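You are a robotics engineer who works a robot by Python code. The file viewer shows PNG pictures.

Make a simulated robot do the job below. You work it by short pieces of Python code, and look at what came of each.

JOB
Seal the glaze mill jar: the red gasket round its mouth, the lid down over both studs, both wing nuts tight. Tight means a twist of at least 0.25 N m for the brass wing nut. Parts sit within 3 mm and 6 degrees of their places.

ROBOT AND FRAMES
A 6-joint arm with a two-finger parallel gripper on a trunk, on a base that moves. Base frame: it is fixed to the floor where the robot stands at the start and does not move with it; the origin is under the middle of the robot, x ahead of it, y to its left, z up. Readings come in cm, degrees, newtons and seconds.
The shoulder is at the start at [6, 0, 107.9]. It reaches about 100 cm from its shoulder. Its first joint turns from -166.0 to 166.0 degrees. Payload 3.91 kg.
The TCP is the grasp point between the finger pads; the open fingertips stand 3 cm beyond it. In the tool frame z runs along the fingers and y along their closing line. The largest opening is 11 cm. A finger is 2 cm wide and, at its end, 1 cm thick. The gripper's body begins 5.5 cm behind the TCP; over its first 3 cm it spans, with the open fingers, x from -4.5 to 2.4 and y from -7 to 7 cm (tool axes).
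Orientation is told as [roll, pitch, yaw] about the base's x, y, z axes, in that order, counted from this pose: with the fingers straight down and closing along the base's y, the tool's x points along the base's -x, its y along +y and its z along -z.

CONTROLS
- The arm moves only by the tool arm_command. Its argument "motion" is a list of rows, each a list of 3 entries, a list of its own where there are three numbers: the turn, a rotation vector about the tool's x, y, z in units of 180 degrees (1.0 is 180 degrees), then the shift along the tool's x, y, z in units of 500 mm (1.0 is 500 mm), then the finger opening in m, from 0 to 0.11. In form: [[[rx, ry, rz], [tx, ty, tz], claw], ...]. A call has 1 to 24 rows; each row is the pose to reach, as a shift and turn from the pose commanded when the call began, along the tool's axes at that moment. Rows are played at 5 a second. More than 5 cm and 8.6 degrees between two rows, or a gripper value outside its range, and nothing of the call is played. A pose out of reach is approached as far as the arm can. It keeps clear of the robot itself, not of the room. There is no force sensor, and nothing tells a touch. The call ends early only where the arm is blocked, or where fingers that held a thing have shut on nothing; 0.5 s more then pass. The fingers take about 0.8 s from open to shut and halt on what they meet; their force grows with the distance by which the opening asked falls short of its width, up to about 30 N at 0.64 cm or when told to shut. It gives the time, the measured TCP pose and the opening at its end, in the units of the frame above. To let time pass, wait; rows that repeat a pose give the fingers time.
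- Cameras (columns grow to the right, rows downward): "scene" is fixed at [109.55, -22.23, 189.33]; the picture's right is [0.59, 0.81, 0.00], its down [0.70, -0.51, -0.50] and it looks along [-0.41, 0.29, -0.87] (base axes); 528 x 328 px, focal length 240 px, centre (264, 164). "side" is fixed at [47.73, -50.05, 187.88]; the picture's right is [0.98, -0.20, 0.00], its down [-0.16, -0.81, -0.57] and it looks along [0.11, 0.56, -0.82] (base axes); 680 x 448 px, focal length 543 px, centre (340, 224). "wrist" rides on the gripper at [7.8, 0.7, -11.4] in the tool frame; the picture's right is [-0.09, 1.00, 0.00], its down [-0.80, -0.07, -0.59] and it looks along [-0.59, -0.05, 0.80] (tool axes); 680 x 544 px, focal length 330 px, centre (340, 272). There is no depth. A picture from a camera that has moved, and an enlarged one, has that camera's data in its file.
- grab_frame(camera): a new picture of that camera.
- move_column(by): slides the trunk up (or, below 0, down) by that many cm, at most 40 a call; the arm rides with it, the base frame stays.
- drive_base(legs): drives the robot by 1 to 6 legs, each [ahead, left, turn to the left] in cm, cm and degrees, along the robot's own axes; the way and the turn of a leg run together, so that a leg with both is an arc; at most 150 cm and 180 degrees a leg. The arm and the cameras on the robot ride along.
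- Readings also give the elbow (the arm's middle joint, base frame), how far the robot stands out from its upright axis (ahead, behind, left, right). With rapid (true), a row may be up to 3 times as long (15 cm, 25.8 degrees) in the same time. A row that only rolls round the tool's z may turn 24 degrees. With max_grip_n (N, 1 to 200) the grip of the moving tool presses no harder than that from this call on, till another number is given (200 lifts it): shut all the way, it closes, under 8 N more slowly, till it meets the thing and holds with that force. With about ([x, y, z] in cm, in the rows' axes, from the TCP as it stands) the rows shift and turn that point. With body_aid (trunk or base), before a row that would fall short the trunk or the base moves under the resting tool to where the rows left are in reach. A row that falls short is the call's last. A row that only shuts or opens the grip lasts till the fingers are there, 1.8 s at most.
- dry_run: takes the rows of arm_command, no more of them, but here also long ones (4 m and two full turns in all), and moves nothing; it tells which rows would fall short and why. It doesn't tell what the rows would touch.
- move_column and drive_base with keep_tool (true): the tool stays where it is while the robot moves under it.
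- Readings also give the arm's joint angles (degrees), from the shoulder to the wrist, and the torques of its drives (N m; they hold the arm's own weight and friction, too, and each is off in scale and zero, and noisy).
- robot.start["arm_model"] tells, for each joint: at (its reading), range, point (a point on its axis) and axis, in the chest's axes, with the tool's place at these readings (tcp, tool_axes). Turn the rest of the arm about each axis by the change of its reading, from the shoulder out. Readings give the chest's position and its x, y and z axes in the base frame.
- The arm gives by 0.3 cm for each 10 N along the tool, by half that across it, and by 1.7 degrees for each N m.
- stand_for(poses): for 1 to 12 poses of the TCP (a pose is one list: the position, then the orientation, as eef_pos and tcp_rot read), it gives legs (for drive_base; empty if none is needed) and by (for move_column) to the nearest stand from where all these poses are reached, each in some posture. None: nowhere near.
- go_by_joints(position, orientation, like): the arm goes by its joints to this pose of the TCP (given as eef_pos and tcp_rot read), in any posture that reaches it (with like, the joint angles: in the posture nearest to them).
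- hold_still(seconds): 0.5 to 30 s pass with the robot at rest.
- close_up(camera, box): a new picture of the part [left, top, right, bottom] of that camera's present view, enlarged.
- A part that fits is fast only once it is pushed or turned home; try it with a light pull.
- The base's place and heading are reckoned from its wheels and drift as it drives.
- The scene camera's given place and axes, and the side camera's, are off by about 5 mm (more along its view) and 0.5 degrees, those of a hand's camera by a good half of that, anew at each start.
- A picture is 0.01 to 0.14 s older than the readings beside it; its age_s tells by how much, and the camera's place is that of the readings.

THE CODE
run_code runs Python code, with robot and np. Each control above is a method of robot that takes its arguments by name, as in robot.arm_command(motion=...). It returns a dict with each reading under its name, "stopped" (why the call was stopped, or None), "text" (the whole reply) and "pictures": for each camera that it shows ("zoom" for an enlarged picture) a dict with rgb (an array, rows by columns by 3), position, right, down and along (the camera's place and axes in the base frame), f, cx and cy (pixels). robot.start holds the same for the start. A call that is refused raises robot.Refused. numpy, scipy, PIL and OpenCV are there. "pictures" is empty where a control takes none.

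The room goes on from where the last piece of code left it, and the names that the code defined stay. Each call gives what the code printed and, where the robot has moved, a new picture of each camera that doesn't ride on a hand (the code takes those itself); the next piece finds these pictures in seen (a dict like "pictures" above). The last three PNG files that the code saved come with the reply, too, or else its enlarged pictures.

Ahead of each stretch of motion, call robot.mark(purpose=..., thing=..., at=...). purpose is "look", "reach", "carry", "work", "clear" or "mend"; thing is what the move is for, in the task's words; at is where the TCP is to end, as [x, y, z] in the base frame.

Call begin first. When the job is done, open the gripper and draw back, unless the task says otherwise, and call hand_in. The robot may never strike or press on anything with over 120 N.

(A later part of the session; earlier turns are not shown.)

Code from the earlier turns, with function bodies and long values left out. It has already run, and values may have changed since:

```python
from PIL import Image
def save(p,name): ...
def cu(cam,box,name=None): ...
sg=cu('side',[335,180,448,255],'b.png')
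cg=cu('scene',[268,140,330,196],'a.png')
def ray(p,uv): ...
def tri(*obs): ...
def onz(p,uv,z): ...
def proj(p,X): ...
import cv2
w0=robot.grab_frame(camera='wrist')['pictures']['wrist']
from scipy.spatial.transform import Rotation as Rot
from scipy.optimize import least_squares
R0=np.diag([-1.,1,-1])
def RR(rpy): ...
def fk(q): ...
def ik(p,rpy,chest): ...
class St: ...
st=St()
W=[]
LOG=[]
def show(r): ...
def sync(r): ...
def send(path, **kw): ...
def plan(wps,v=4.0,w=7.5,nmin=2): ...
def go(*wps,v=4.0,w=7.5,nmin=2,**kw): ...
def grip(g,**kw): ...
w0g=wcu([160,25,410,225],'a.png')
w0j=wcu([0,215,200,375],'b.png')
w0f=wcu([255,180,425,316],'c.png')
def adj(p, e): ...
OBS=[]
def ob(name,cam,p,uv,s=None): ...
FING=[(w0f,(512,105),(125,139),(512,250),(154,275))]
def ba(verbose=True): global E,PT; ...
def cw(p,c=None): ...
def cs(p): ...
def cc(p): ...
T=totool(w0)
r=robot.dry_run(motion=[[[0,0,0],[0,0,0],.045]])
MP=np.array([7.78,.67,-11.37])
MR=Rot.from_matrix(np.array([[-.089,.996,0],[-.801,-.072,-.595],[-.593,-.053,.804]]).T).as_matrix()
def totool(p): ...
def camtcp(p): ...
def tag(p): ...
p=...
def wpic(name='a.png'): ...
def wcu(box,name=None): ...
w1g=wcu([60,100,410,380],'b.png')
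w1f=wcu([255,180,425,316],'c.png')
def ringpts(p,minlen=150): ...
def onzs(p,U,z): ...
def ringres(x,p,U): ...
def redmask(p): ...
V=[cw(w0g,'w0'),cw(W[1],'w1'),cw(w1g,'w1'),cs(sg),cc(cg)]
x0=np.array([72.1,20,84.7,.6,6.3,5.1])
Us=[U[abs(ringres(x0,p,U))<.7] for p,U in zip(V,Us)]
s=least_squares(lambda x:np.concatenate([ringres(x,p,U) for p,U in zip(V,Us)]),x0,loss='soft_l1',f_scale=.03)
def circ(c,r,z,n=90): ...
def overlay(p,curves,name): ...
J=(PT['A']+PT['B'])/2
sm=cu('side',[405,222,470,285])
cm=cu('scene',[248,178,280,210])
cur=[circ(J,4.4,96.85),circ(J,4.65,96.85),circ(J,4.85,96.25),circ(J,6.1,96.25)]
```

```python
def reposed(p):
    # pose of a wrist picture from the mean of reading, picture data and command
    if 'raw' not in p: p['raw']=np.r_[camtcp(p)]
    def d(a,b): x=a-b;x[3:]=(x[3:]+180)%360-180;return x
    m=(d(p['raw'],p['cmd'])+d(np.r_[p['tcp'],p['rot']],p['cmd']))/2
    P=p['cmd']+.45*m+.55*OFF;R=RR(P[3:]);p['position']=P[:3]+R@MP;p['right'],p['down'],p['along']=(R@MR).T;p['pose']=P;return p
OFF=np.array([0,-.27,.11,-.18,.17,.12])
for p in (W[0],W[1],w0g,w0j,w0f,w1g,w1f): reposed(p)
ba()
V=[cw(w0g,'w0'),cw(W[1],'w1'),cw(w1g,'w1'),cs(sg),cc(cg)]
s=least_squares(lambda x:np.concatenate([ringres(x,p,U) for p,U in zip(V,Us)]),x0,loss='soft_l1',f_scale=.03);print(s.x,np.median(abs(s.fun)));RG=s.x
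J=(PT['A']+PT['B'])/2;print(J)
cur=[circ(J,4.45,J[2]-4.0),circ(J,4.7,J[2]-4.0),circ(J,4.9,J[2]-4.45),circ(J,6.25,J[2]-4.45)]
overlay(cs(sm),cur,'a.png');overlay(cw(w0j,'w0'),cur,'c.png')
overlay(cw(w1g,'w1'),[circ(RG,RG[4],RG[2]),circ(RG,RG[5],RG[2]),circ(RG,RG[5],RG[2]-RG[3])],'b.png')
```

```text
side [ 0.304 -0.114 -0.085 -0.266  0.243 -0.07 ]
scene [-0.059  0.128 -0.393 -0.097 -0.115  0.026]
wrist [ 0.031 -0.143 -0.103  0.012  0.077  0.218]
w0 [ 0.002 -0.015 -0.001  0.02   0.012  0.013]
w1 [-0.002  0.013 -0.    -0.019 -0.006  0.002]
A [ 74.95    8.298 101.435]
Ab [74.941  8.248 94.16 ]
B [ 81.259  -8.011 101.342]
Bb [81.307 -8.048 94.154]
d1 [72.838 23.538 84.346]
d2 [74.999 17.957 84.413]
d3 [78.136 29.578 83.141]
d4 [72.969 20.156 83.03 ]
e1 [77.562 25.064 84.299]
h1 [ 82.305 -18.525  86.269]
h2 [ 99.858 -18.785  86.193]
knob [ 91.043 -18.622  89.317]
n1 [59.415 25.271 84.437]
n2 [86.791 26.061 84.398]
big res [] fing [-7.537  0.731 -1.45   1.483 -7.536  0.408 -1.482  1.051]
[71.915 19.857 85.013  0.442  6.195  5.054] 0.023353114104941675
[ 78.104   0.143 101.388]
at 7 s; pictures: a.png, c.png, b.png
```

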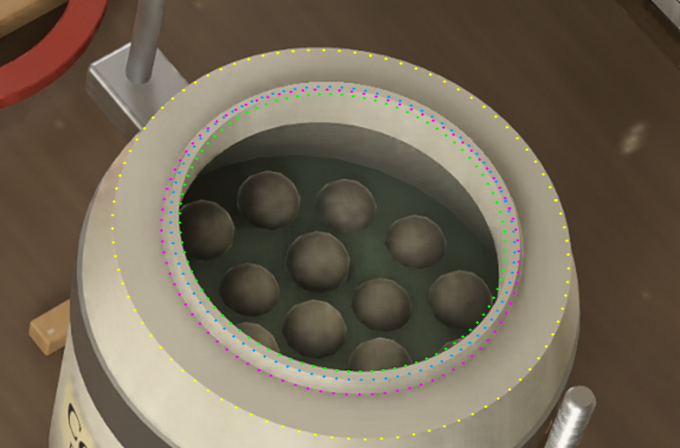

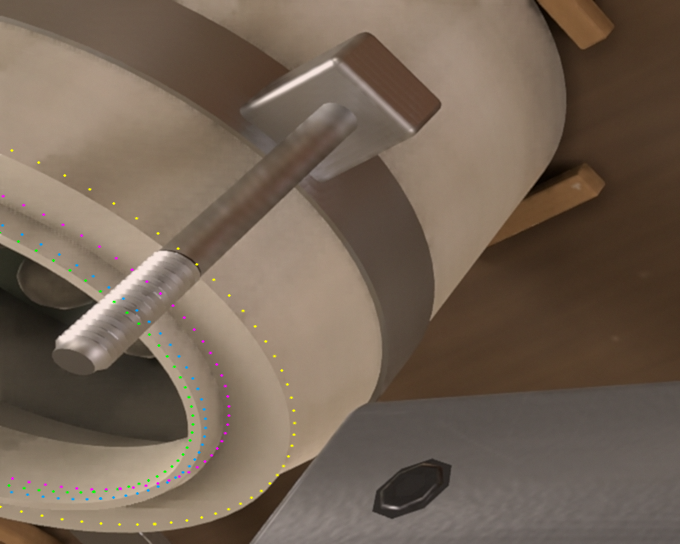

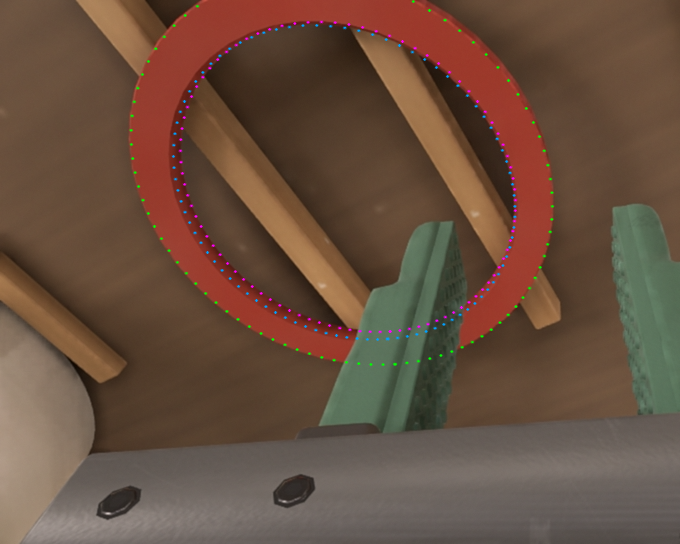

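```python
def totool(p):
    R=RR(p['pose'][3:]);q=dict(p)
    q['position']=R.T@(p['position']-p['pose'][:3])
    for k in('right','down','along'): q[k]=R.T@p[k]
    return q
ba()
V=[cw(w0g,'w0'),cw(W[1],'w1'),cw(w1g,'w1'),cs(sg),cc(cg)]
s=least_squares(lambda x:np.concatenate([ringres(x,p,U) for p,U in zip(V,Us)]),x0,loss='soft_l1',f_scale=.03);print(s.x,np.median(abs(s.fun)));RG=s.x
J=(PT['A']+PT['B'])/2;print(J,W[1]['pose'])
cur=[circ(J,4.45,J[2]-3.9),circ(J,4.7,J[2]-3.9),circ(J,4.9,J[2]-4.35),circ(J,6.25,J[2]-4.35)]
overlay(cs(sm),cur,'a.png');overlay(cw(w0j,'w0'),cur,'c.png')
sf=cu('side',[335,150,448,225])
def tool2w(P,X): return P[:3]+np.asarray(X,float)@RR(P[3:]).T
def fingers(P,g): return [tool2w(P,[[x,s*y,z] for x in(-1,1) for y in(g/2,) for z in np.linspace(0,3,7)]+[[x,s*g/2,3] for x in np.linspace(-1,1,6)]) for s in(-1,1)]
overlay(cs(sf),fingers(W[1]['pose'],3.65),'b.png')
```

```text
side [ 0.309 -0.099  0.017 -0.289  0.306 -0.061]
scene [ 0.011  0.196 -0.376 -0.179 -0.053  0.055]
wrist [ 0.167 -0.181  0.217 -0.005  0.096  0.257]
w0 [ 0.    -0.014 -0.002  0.017  0.007  0.011]
w1 [ 0.     0.011  0.001 -0.018 -0.003  0.003]
A [ 75.129   8.401 101.137]
Ab [75.128  8.347 93.846]
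B [ 81.436  -7.953 101.07 ]
Bb [81.493 -7.991 93.859]
d1 [73.038 23.663 84.011]
d2 [75.197 18.071 84.082]
d3 [78.353 29.715 82.797]
d4 [73.165 20.276 82.699]
e1 [77.761 25.193 83.986]
h1 [ 82.494 -18.493  85.956]
h2 [100.082 -18.77   85.899]
knob [ 91.245 -18.597  89.025]
n1 [59.59  25.43  84.055]
n2 [87.027 26.187 84.058]
big res [] fing [-0.015  0.2    0.082  0.714 -0.029 -0.035  0.051  0.403]
[72.11  19.975 84.681  0.446  6.208  5.065] 0.023773224787892566
[ 78.283   0.224 101.104] [71.969 25.792 91.624 -0.157  0.207  0.115]
at 7 s; pictures: a.png, c.png, b.png
```

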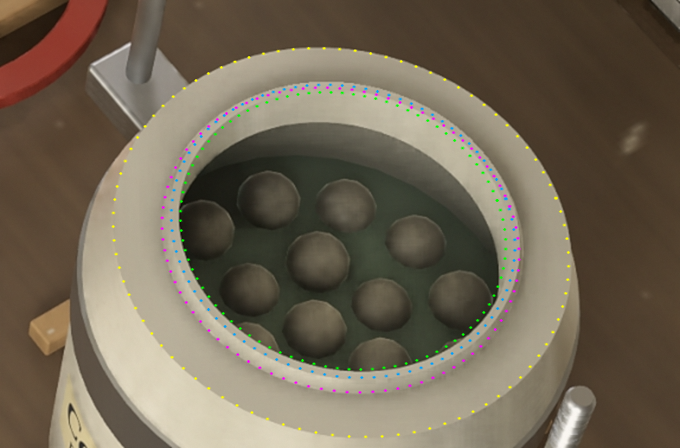

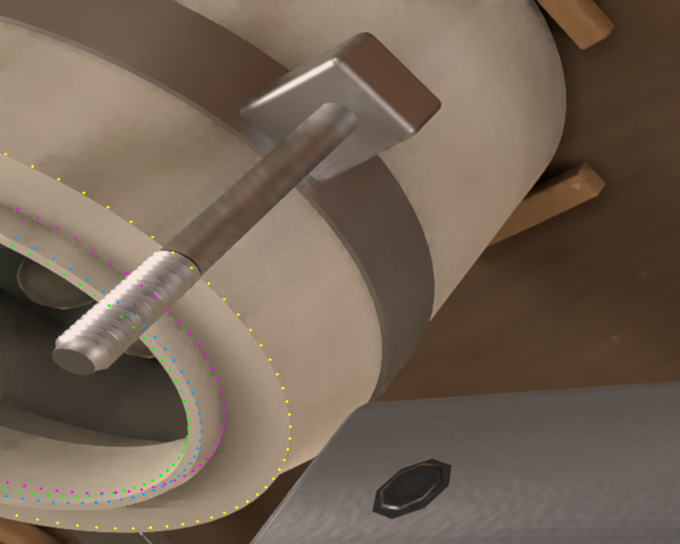

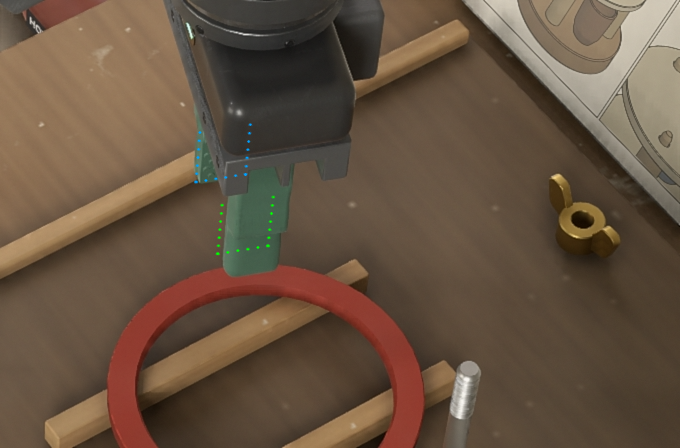

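```python
robot.mark(purpose='reach',thing='red gasket',at=[72.1,25.6,87.2])
go([72.11,25.84,87.05,0,0,0,2.6],v=2)
grip(0)
wpic();w2f=wcu([255,180,425,316],'b.png')
```

```text
t 7.8 pos [72.07, 25.56, 87.41] rot [-0.3, 0.4, 0.1] gap 2.68 stopped None
  q [-37.3, 52.3, 0.0, 86.0, 0.0, 42.1, 37.1] tau [0.82, -24.28, 0.19, -5.95, -0.55, 0.18, -0.27] chest [21.5, -0.05, 107.88]
t 8.5 pos [72.19, 25.62, 87.5] rot [-0.1, 0.0, 0.2] gap 1.18 stopped None
  q [-37.3, 52.2, 0.0, 86.2, 0.0, 41.6, 37.1] tau [-1.25, -24.16, 0.29, -6.22, -0.36, -0.47, -0.31] chest [21.49, -0.08, 107.87]
W 2 cmd [72.11 25.84 87.05  0.    0.    0.  ] camtcp [72.123 25.503 87.344] [-0.098  0.047  0.174]
at 9 s; pictures: scene, side, a.png, b.png
```

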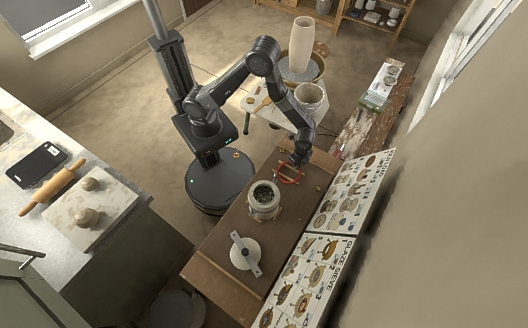

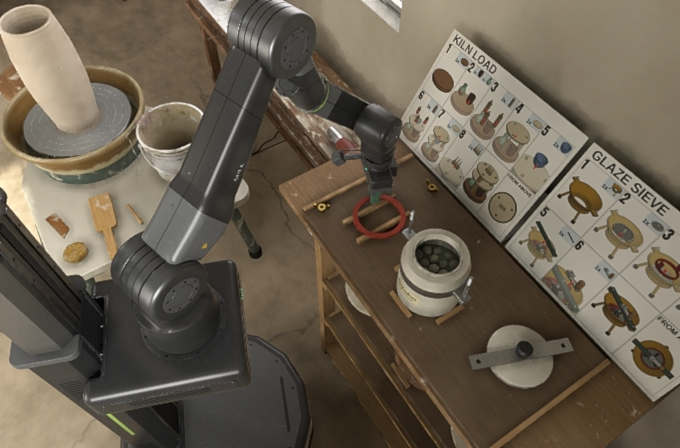

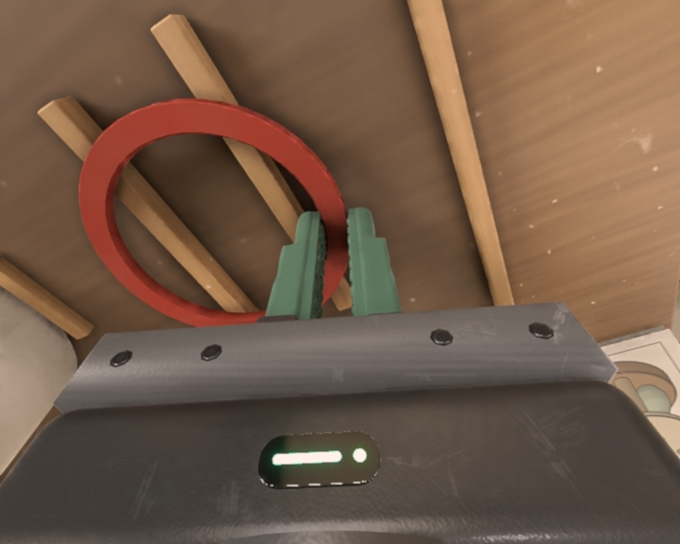

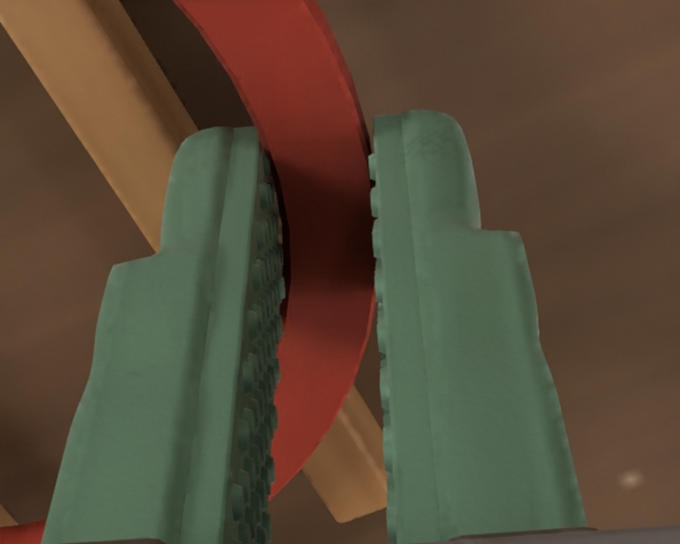

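```python
robot.mark(purpose='carry',thing='red gasket',at=[79.7,5.6,100.5])
go([72.11,25.84,99,0,0,0,0],[73.5,21,107.5,0,0,-3,0],[79.4,6.8,107.5,0,0,-14,0],[79.73,5.89,102.5,0,0,-15,0])
wpic();w3g=wcu([60,80,410,360],'b.png');s3=cu('side',[390,200,490,290],'c.png')
```

```text
t 12.0 pos [79.88, 5.58, 102.69] rot [0.0, 0.2, -14.8] gap 1.17 stopped None
  q [-13.4, 38.5, 0.0, 79.7, 0.2, 61.9, 28.1] tau [-0.03, -25.02, 0.21, -10.18, -0.72, 0.08, -0.33] chest [21.59, -0.21, 107.9]
W 3 cmd [ 79.73   5.89 102.5    0.     0.   -15.  ] camtcp [ 79.639   5.488 102.54 ] [  0.1     0.214 -14.931]
at 12 s; pictures: scene, side, a.png, b.png, c.png
```

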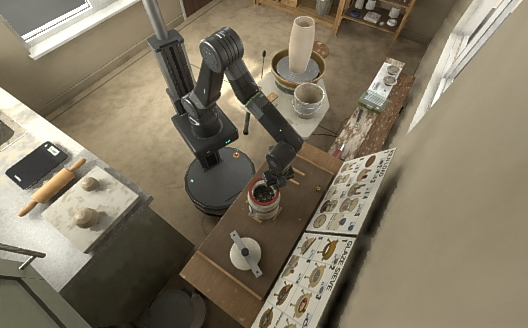

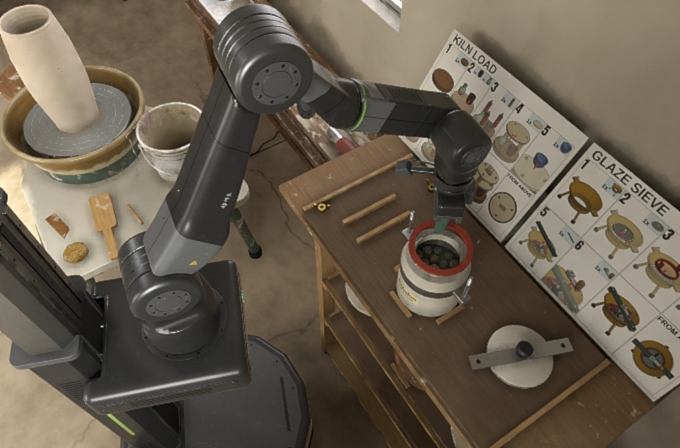

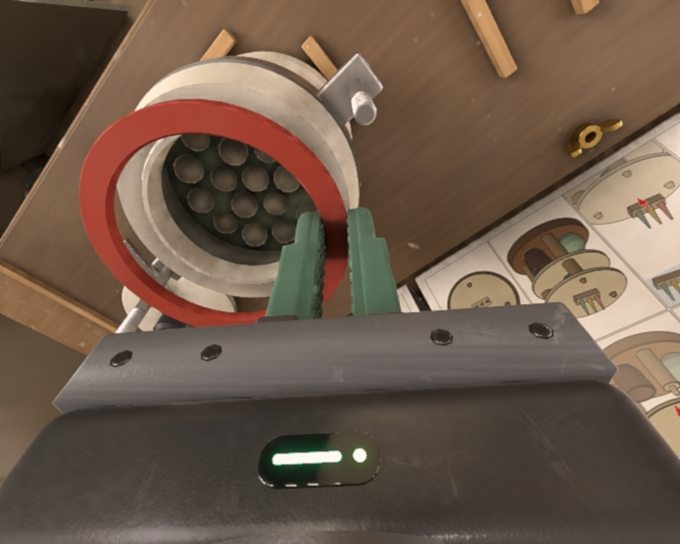

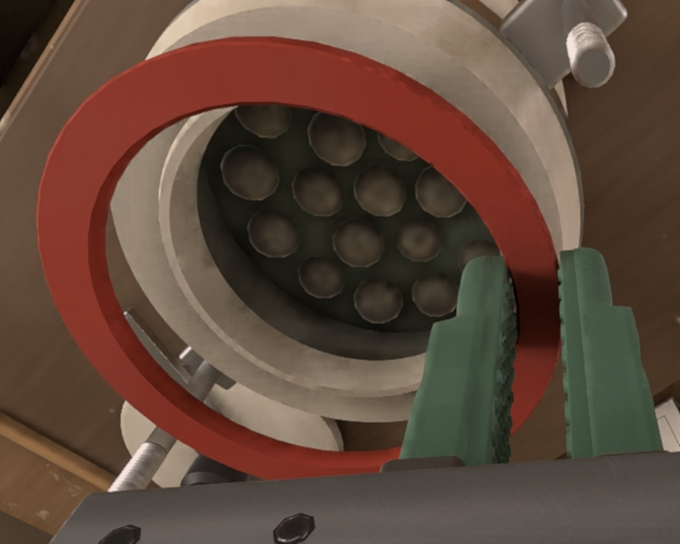

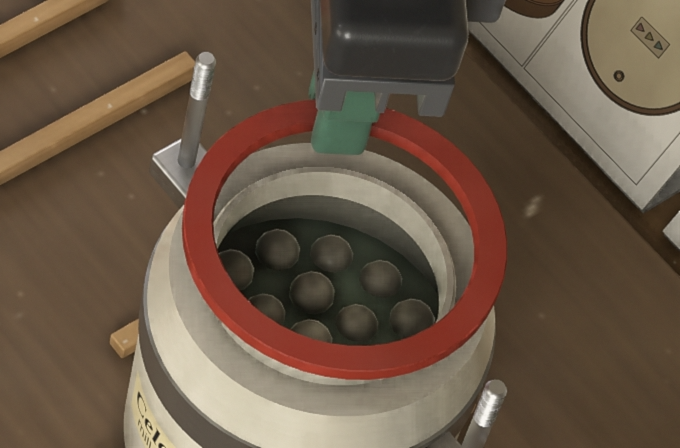

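```python
w3n=wcu([545,95,645,175],'c.png')
for p in (W[3],w3g,w3n): reposed(p)
ob('A','w3',w3g,(595.5,68));ob('n2','w3',W[3],(590,137.5))
ob('d5','w3',W[3],(414,245.5),1.5);ob('d5','side',s3,(533,204),3)
ba()
V=[cw(W[3],'w3'),cw(w3g,'w3'),cs(s3)];x0=np.array([78.3,.2,100,.5,6.2,5.07])
Us=[ringpts(p) for p in V];Us=[U[abs(ringres(x0,p,U))<.4] for p,U in zip(V,Us)]
s=least_squares(lambda x:np.concatenate([ringres(x,p,U) for p,U in zip(V,Us)]),x0,loss='cauchy',f_scale=.03);print(s.x,np.median(abs(s.fun)));RG2=s.x
s=least_squares(lambda x:np.concatenate([ringres(np.r_[x,RG[3:]],p,U) for p,U in zip(V[:2],Us)]),x0[:3],loss='cauchy',f_scale=.03);print(s.x,np.median(abs(s.fun)))
J=(PT['A']+PT['B'])/2;print(J,W[3]['pose'])
cur=[circ(J,4.45,J[2]-3.9),circ(J,4.7,J[2]-3.9),circ(J,4.9,J[2]-4.35),circ(J,6.25,J[2]-4.35),circ(RG2,RG2[4],RG2[2]),circ(RG2,RG2[5],RG2[2]-RG2[3])]
overlay(cs(s3),cur,'a.png');overlay(cw(w3g,'w3'),cur,'b.png')
```

```text
side [ 0.262 -0.173  0.106 -0.293  0.307  0.042]
scene [ 0.018  0.176 -0.292 -0.153 -0.038  0.141]
wrist [ 0.134 -0.167  0.222  0.05   0.206  0.324]
w0 [-0.006 -0.017  0.     0.026 -0.006  0.008]
w1 [ 0.005  0.008 -0.    -0.012  0.003  0.004]
w3 [ 0.002  0.006 -0.002 -0.009  0.015  0.007]
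A [ 75.085   8.463 101.139]
Ab [75.085  8.405 93.855]
B [ 81.367  -7.895 101.064]
Bb [81.418 -7.932 93.854]
d1 [72.999 23.692 84.067]
d2 [75.158 18.114 84.113]
d3 [78.316 29.739 82.828]
d4 [73.122 20.322 82.76 ]
d5 [93.176  9.58  83.043]
e1 [77.718 25.218 84.026]
h1 [ 82.396 -18.431  85.951]
h2 [ 99.977 -18.732  85.873]
knob [ 91.145 -18.547  89.009]
n1 [59.57  25.502 84.077]
n2 [86.997 26.212 84.048]
big res [] fing [-0.001  0.097  0.086  0.704 -0.023 -0.122  0.055  0.394]
[ 78.347   0.183 100.086   0.515   6.158   5.066] 0.016632304265653985
[78.371  0.15  99.996] 0.01580462859054954
[ 78.226   0.284 101.101] [ 79.743   5.581 102.612  -0.076   0.187 -14.874]
at 12 s; pictures: c.png, a.png, b.png
```

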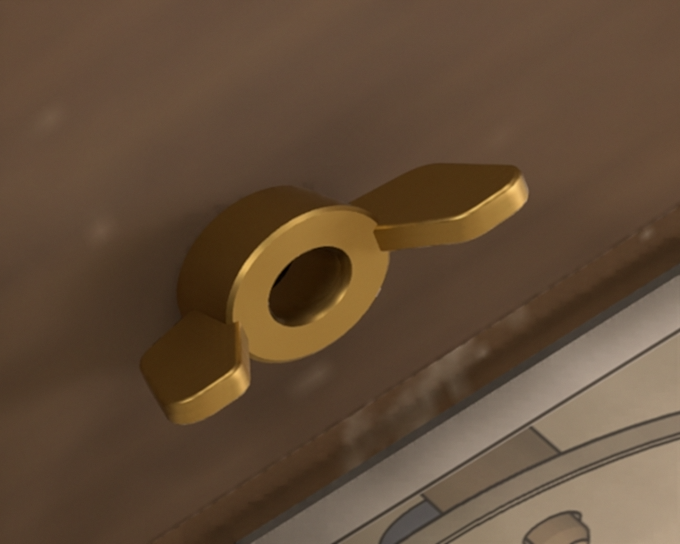

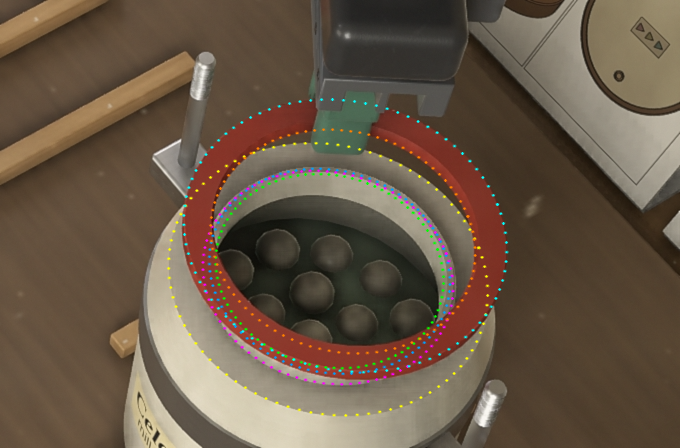

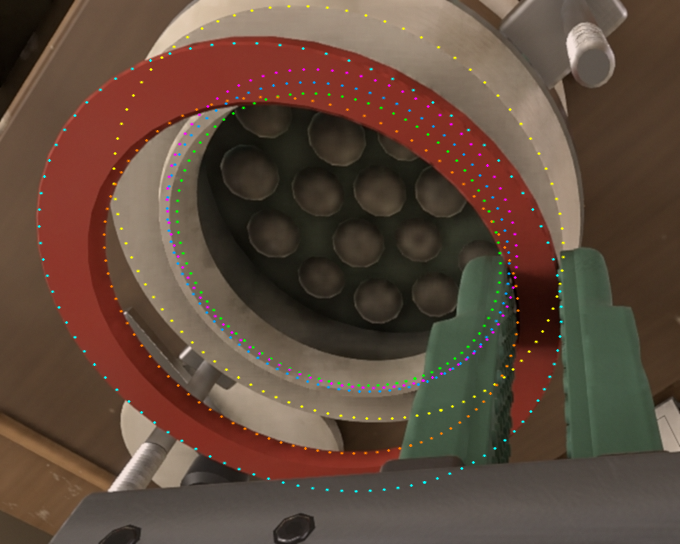

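```python
robot.mark(purpose='carry',thing='red gasket',at=[79.7,5.6,100.3])
go([79.70,5.87,100.12,0,0,-15,0],v=1.2)
wpic();w4g=wcu([60,80,410,360],'b.png');s4=cu('side',[390,200,490,290],'c.png')
```

```text
t 12.7 pos [79.73, 5.58, 100.53] rot [0.2, 0.0, -14.9] gap 1.17 stopped None
  q [-13.5, 40.1, 0.0, 81.0, 0.1, 58.7, 28.2] tau [-0.39, -20.16, 0.19, -6.6, -0.41, 0.16, -0.31] chest [21.55, -0.21, 107.92]
W 4 cmd [ 79.7    5.87 100.12   0.     0.   -15.  ] camtcp [ 79.726   5.636 100.441] [  0.142   0.054 -14.864]
at 13 s; pictures: scene, side, a.png, b.png, c.png
```

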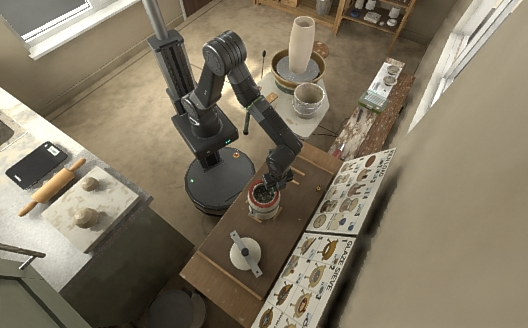

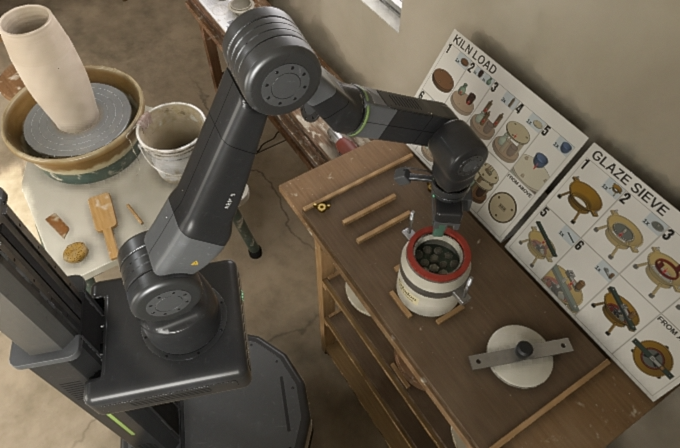

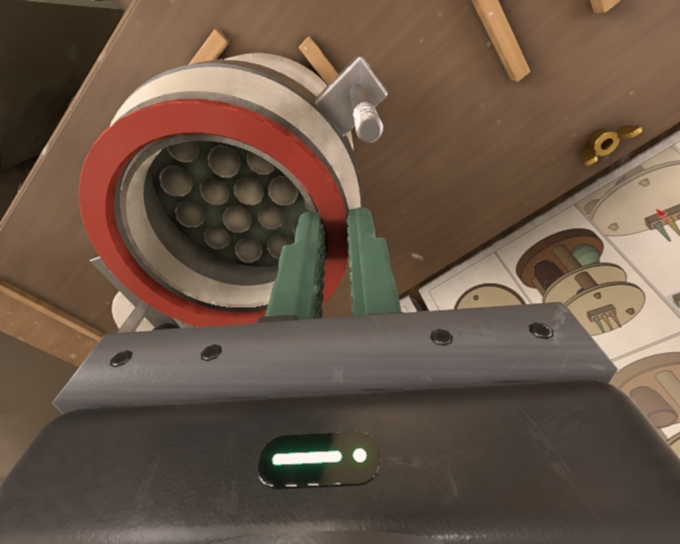

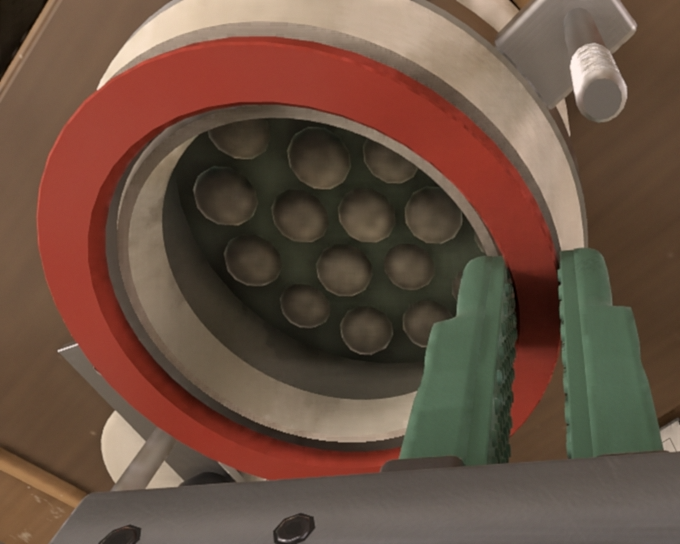

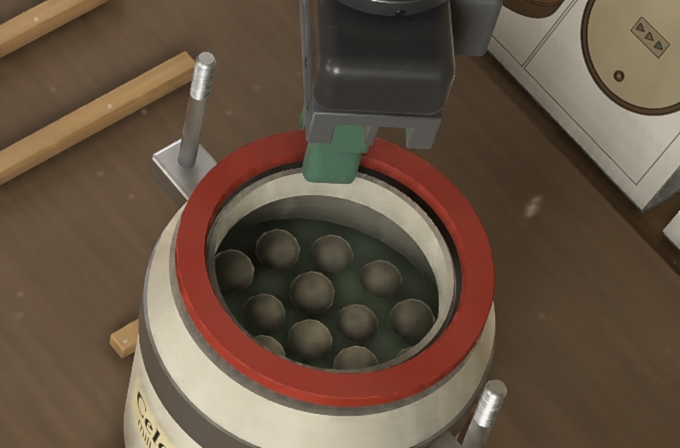

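```python
robot.mark(purpose='clear',thing='red gasket',at=[79.7,5.6,108])
send([[79.70,5.87,100.4,0,0,-15,0],[79.70,5.87,100.4,0,0,-15,2.2]])
go([79.70,5.87,108,0,0,-15,2.2],v=3.5)
wpic();w5g=wcu([100,20,400,260],'b.png');s5=cu('side',[390,200,490,290],'c.png')
```

```text
t 13.6 pos [79.7, 5.59, 100.55] rot [0.1, 0.1, -14.9] gap 2.12 stopped None
  q [-13.5, 40.1, 0.0, 81.1, 0.1, 58.9, 28.3] tau [-0.07, -25.33, 0.21, -9.65, -0.66, 0.05, -0.38] chest [21.59, -0.21, 107.89]
t 14.9 pos [79.93, 5.68, 108.18] rot [0.1, 0.1, -14.9] gap 2.12 stopped None
  q [-13.5, 34.7, 0.0, 76.1, 0.1, 69.2, 28.3] tau [-0.21, -24.5, 0.23, -11.05, -0.76, 0.11, -0.29] chest [21.58, -0.21, 107.9]
W 5 cmd [ 79.7    5.87 108.     0.     0.   -15.  ] camtcp [ 79.77    5.564 107.94 ] [  0.012   0.142 -14.886]
at 15 s; pictures: scene, side, a.png, b.png, c.png
```

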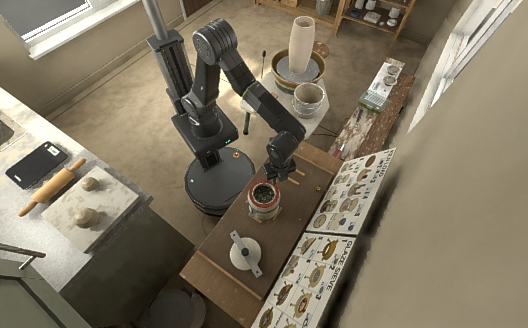

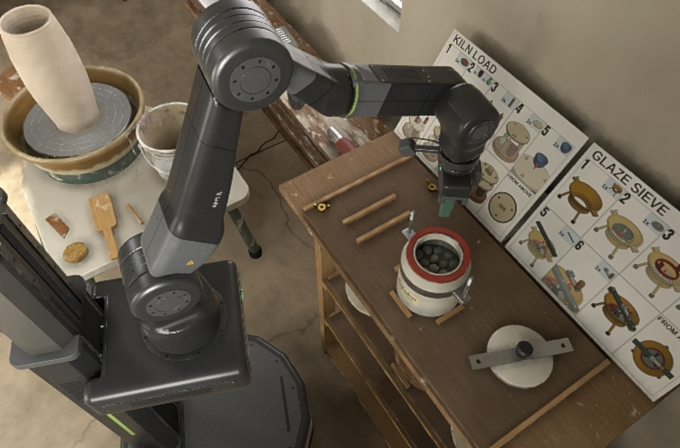

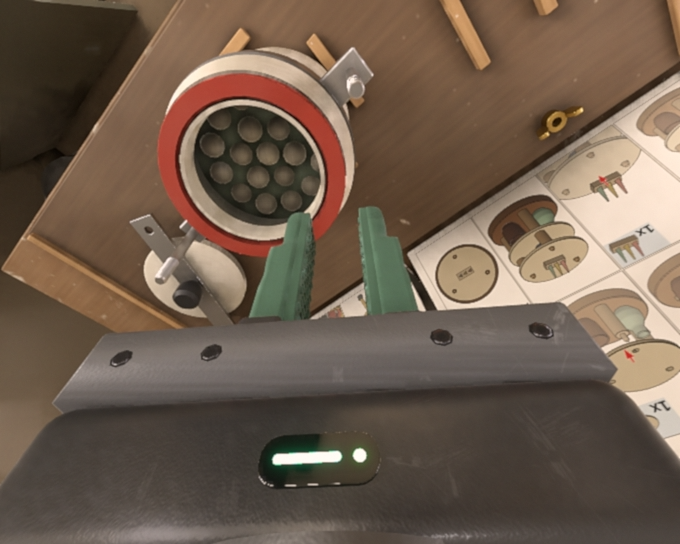

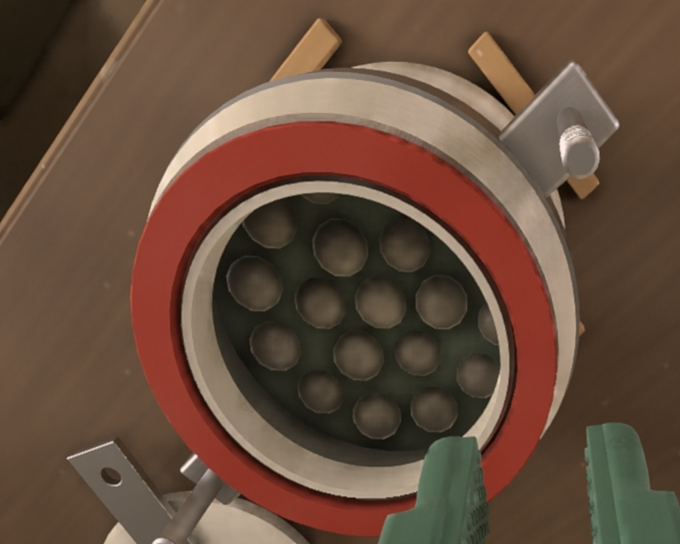

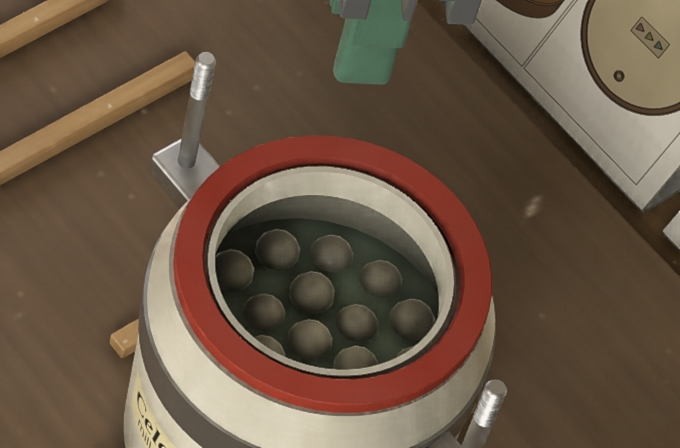

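```python
w5l=wcu([115,205,265,325],'a.png');w5a=wcu([310,40,410,120],'b.png')
for p in (W[5],w5g,w5l,w5a): reposed(p)
c5=cu('scene',[248,178,280,210],'c.png')
V=[cw(W[5]),cw(w5g),cs(s5),cc(c5)];x0=np.array([78.3,.2,97.3,.5,6.2,5.07])
Us=[ringpts(p) for p in V];Us=[U[abs(ringres(x0,p,U))<.4] for p,U in zip(V,Us)]
s=least_squares(lambda x:np.concatenate([ringres(x,p,U) for p,U in zip(V,Us)]),x0,loss='cauchy',f_scale=.03);print(s.x,np.median(abs(s.fun)));RG3=s.x
```

```text
[78.279  0.181 97.462  0.298  6.187  5.03 ] 0.03456723669498052
at 15 s; pictures: a.png, b.png, c.png
```

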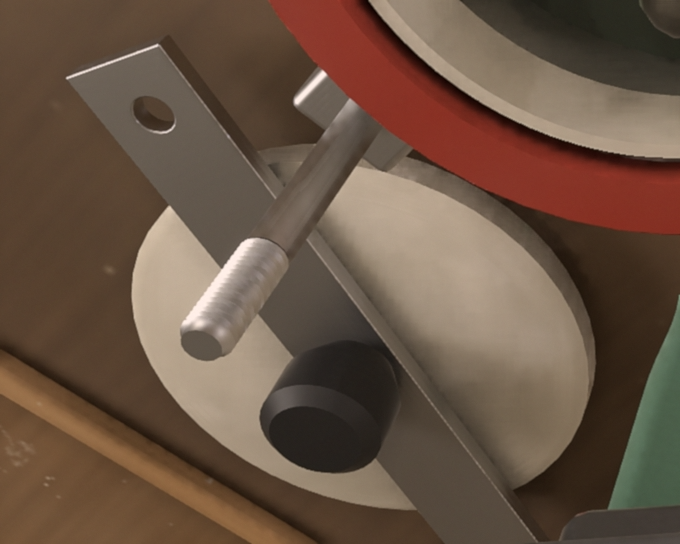

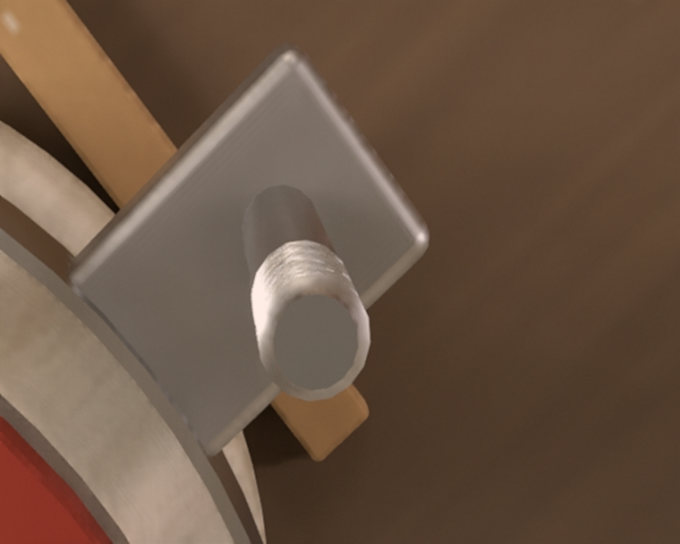

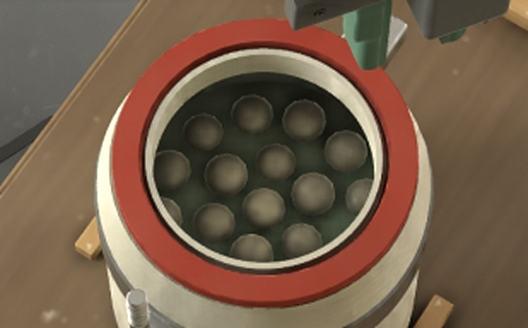

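```python
ob('A','w5',w5a,(315.5,341),2.5);ob('B','w5',w5l,(202,345),2);ob('h1','w5',w5l,(154,114),2);ob('knob','w5',w5l,(316.5,439),2.5);ob('n2','w5',W[5],(557,122))
ba()
robot.mark(purpose='reach',thing='lid',at=[91.2,-18.6,89.8])
go([88.5,-14,107.5,0,0,68,6],[91.2,-18.3,95.5,0,0,89,6.5],w=8.2)
wpic();w6a=wcu([120,80,340,256],'b.png');w6b=wcu([320,60,540,236],'c.png')
```

```text
side [ 0.273 -0.128  0.052 -0.274  0.297  0.066]
scene [-0.093  0.102 -0.337 -0.196 -0.005  0.014]
wrist [ 0.145 -0.183  0.221 -0.01   0.153  0.392]
w0 [-0.007 -0.02  -0.005  0.03  -0.008  0.011]
w1 [ 0.003  0.009 -0.    -0.014  0.002  0.004]
w3 [-0.026 -0.004 -0.01   0.009  0.017 -0.004]
w5 [ 0.033  0.011  0.014 -0.024 -0.001  0.017]
A [ 75.058   8.442 101.137]
Ab [75.068  8.385 93.851]
B [ 81.36   -7.986 101.217]
Bb [81.42  -7.947 93.817]
d1 [73.003 23.687 84.069]
d2 [75.155 18.104 84.115]
d3 [78.321 29.723 82.857]
d4 [73.126 20.313 82.753]
d5 [93.15   9.535 83.08 ]
e1 [77.729 25.205 84.025]
h1 [ 82.417 -18.421  85.787]
h2 [100.019 -18.723  85.75 ]
knob [ 91.183 -18.529  88.838]
n1 [59.557 25.451 84.131]
n2 [86.984 26.187 84.096]
big res [] fing [ 0.015 -0.067  0.083  0.7   -0.007 -0.26   0.052  0.391]
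t 19.0 pos [91.16, -18.75, 95.61] rot [0.2, 0.0, 88.7] gap 6.47 stopped None
  q [10.4, 59.1, 0.0, 52.9, 0.0, 68.0, -99.2] tau [-0.02, -34.04, 0.17, -10.77, -0.77, -0.02, -0.31] chest [21.76, -0.32, 107.92]
W 6 cmd [ 91.2 -18.3  95.5   0.    0.   89. ] camtcp [ 91.032 -18.686  95.354] [ 0.18   0.103 88.765]
at 19 s; pictures: scene, side, a.png, b.png, c.png
```

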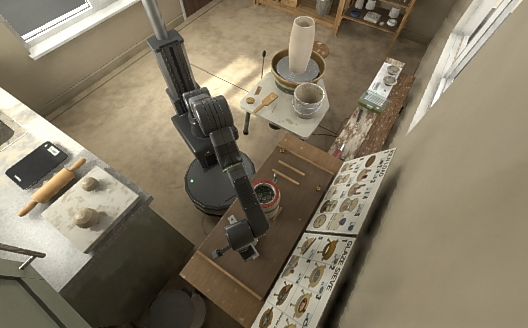

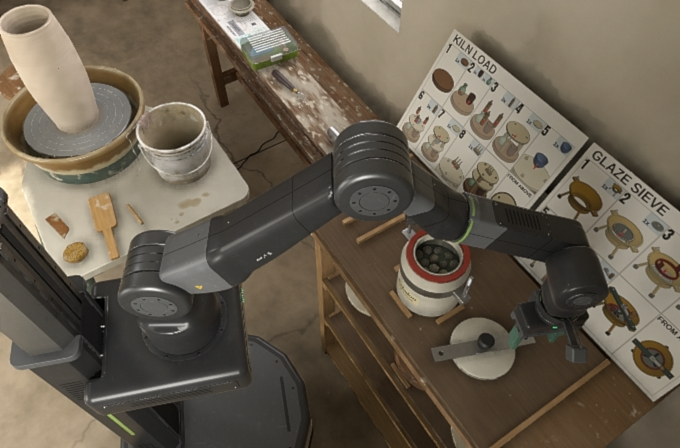

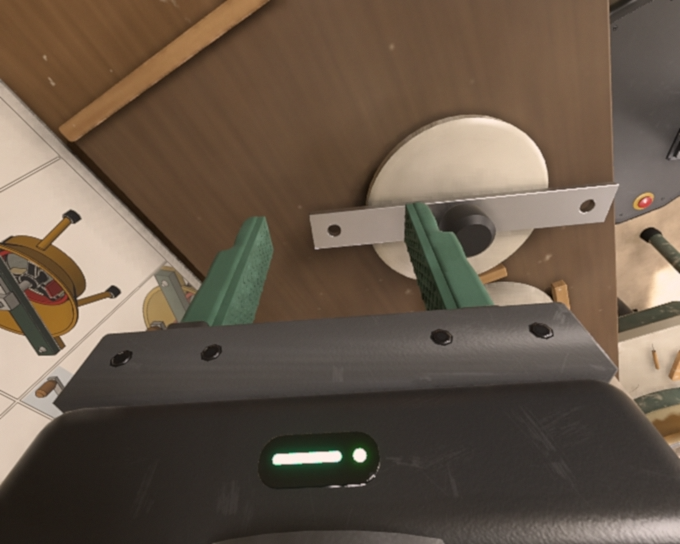

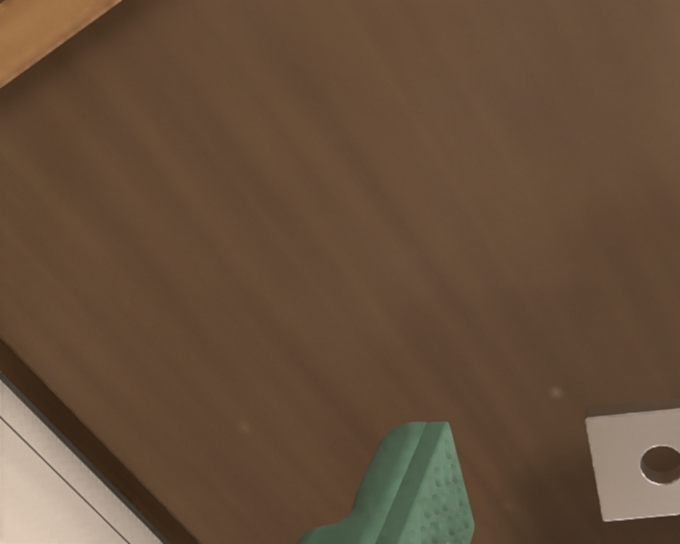

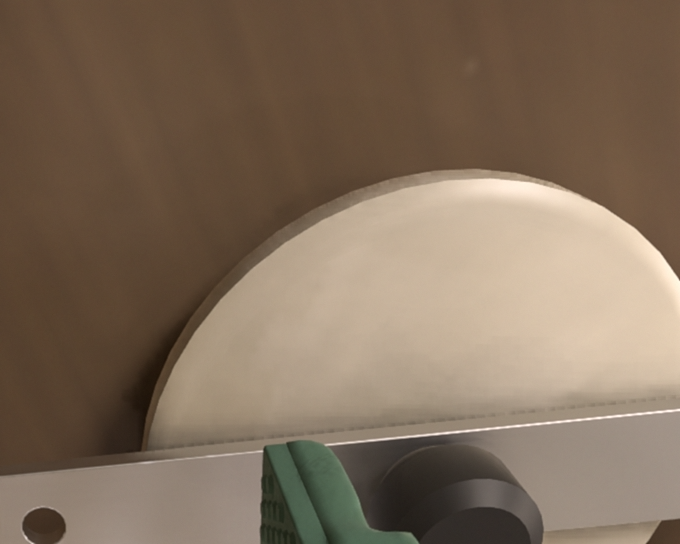

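```python
w6a=wcu([290,185,410,281],'a.png');w6b=wcu([430,150,630,310],'b.png');s6=cu('side',[400,240,560,390],'c.png')
for p in (W[6],w6a,w6b): reposed(p)
q=cw(W[6]);print(onz(q,(334.5,230),85.8),onz(q,(587,206),85.8),onz(q,(475,239),88.85))
```

```text
[ 91.757 -14.86   85.8  ] [ 74.264 -14.729  85.8  ] [ 82.857 -14.899  88.85 ]
at 19 s; pictures: a.png, b.png, c.png
```

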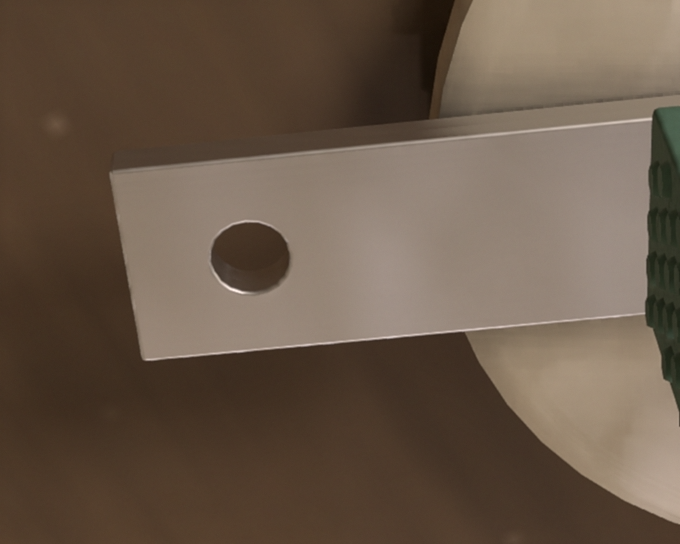

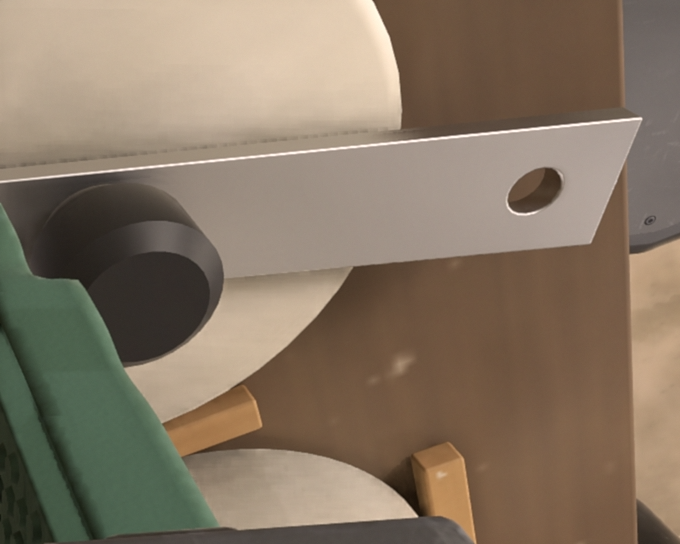

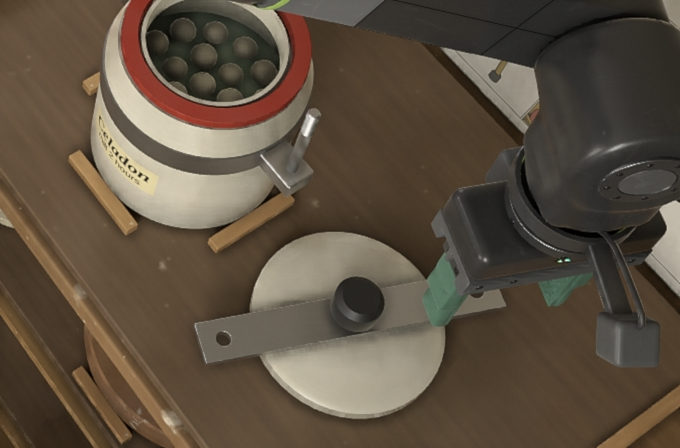

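```python
ob('H2','w6',w6a,(251,257),2);ob('H1','w6',w6b,(535.5,190.5),1.5);ob('H1','side',s6,(223.5,338.5));ob('K','side',s6,(359,296.5),2);ob('K','w6',w6b,(149,307),4)
ob('B','side',s6,(314,113.5));ob('d6','w6',w6b,(401,364),3);ob('d6','side',s6,(162.5,265.5),2)
ba()
q=cw(w6a,'w6');H2=onz(q,(251,257),PT['H1'][2]);print('H2',H2,'hole dia',np.linalg.norm(onz(q,(211,260),85.8)-onz(q,(291,254),85.8)))
q=cs(sf);q['pose']=W[1]['pose'];T=totool(q)
for uv in [(378,68),(380,10),(355,78),(355,110),(346,175)]:
    o,d=ray(T,uv);print(uv,[ (o+d*(y-o[1])/d[1]).round(1) for y in(-6,-3,0,3)])
q=cs(s6);print('lug',[onz(q,uv,93.8) for uv in[(289,187),(312,170)]]);print('lid edge',[onz(q,uv,85.2) for uv in[(330,232),(250,300),(445,350)]])
print('knob dia',np.linalg.norm(onz(q,(333,300),88.3)-onz(q,(385,300),88.3)))
s6h=cu('side',[490,240,630,380],'a.png');c6=cu('scene',[215,190,295,270],'b.png')
```

```text
side [ 0.343 -0.258  0.232 -0.288  0.236  0.054]
scene [-0.131  0.056 -0.149 -0.144  0.01   0.011]
wrist [ 0.144 -0.178  0.07  -0.002  0.161  0.364]
w0 [-0.006 -0.019 -0.005  0.03  -0.009  0.009]
w1 [ 0.002  0.012 -0.    -0.019 -0.001  0.002]
w3 [-0.024 -0.006 -0.012  0.014  0.02  -0.004]
w5 [ 0.034  0.007  0.015 -0.018  0.001  0.023]
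w6 [-0.002 -0.003 -0.002  0.001 -0.002 -0.005]
A [ 74.967   8.474 101.28 ]
Ab [74.974  8.424 94.013]
B [ 81.259  -7.924 101.364]
Bb [81.32  -7.869 94.006]
H1 [ 75.329 -15.642  87.363]
H2 [ 88.775 -36.767 125.379]
K [ 83.623 -16.016  90.711]
d1 [72.903 23.697 84.235]
d2 [75.054 18.125 84.283]
d3 [78.21  29.727 83.023]
d4 [73.031 20.327 82.912]
d5 [92.993  9.571 83.29 ]
d6 [73.854 -8.552 83.054]
e1 [77.629 25.213 84.175]
h1 [ 82.31  -18.31   86.001]
h2 [ 99.856 -18.606  85.966]
knob [ 91.051 -18.415  89.04 ]
n1 [59.494 25.456 84.314]
n2 [86.858 26.199 84.265]
big res [] fing [ 0.01  -0.004  0.276  1.032 -0.011 -0.209  0.245  0.67 ]
H2 [ 91.658 -15.722  87.363] hole dia 1.0255197062581387
(378, 68) [array([ -2.7,  -6. , -11.8]), array([-3.9, -3. , -8.2]), array([-5. ,  0. , -4.6]), array([-6.2,  3. , -1. ])]
(380, 10) [array([ -2.5,  -6. , -14.8]), array([ -3.7,  -3. , -11.3]), array([-4.8,  0. , -7.8]), array([-6. ,  3. , -4.4])]
(355, 78) [array([ -1.9,  -6. , -11.5]), array([-3.1, -3. , -7.9]), array([-4.2,  0. , -4.2]), array([-5.3,  3. , -0.6])]
(355, 110) [array([-2.1, -6. , -9.8]), array([-3.2, -3. , -6.1]), array([-4.4,  0. , -2.4]), array([-5.5,  3. ,  1.3])]
(346, 175) [array([-2.1, -6. , -6.2]), array([-3.2, -3. , -2.4]), array([-4.4,  0. ,  1.5]), array([-5.5,  3. ,  5.3])]
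lug [array([80.741, -9.087, 93.8  ]), array([82.589, -8.229, 93.8  ])]
lid edge [array([85.371, -9.181, 85.2  ]), array([ 78.437, -12.809,  85.2  ]), array([ 89.921, -18.697,  85.2  ])]
knob dia 3.3796761387877576
at 19 s; pictures: a.png, b.png
```

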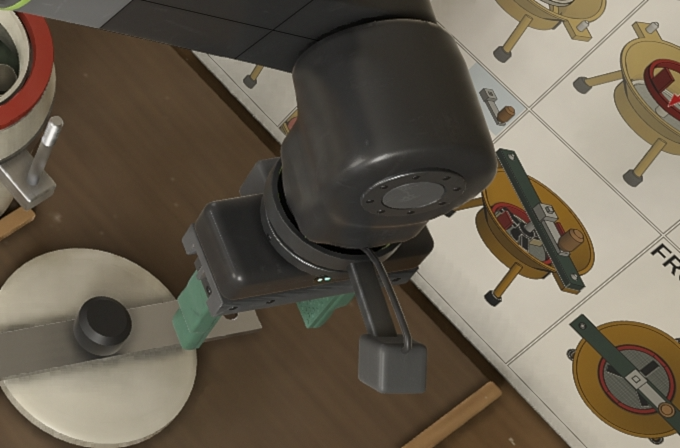

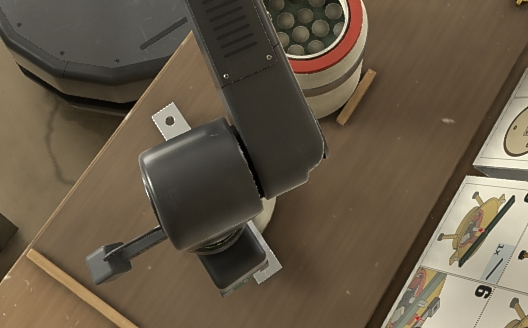

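```python
OBS[:]=[o for o in OBS if o[0] not in('H2','K')]
ob('H1','scene',c6,(170,121));ba(False)
zb=PT['H1'][2];H2=onz(cw(w6a,'w6'),(251,257),zb);H1=onz(cw(w6b,'w6'),(535.5,190.5),zb);L=(H1+H2)/2
print(E['wrist'],PT['H1'],H1,H2,L,np.linalg.norm(H2-H1),np.degrees(np.arctan2(*(H2-H1)[1::-1])),W[6]['pose'])
t=L[:2]-(W[6]['pose']-W[6]['cmd'])[:2];print(t)
assert np.linalg.norm(t-[83,-14.5])<.5
robot.mark(purpose='reach',thing='lid',at=[L[0],L[1],89.9])
go([t[0]+.6,t[1]-.3,94.3,0,0,89.5,6.5],[t[0],t[1],89.9,0,0,89.7,6],v=2.5)
wpic();w7f=wcu([240,160,440,320],'b.png')
```

```text
[ 0.232 -0.168 -0.013  0.087 -0.213  0.357] [ 75.283 -15.519  87.102] [ 75.269 -15.511  87.102] [ 91.782 -15.621  87.102] [ 83.525 -15.566  87.102] 16.513096135872765 -0.3810632956403566 [ 91.153 -18.637  95.552  -0.014   0.117  88.946]
[ 83.572 -15.23 ]
Traceback (most recent call last):
  File "code25", line 6, in <module>
    assert np.linalg.norm(t-[83,-14.5])<.5
           ^^^^^^^^^^^^^^^^^^^^^^^^^^^^^^^
AssertionError
at 19 s; pictures: none, as the robot has not moved
```

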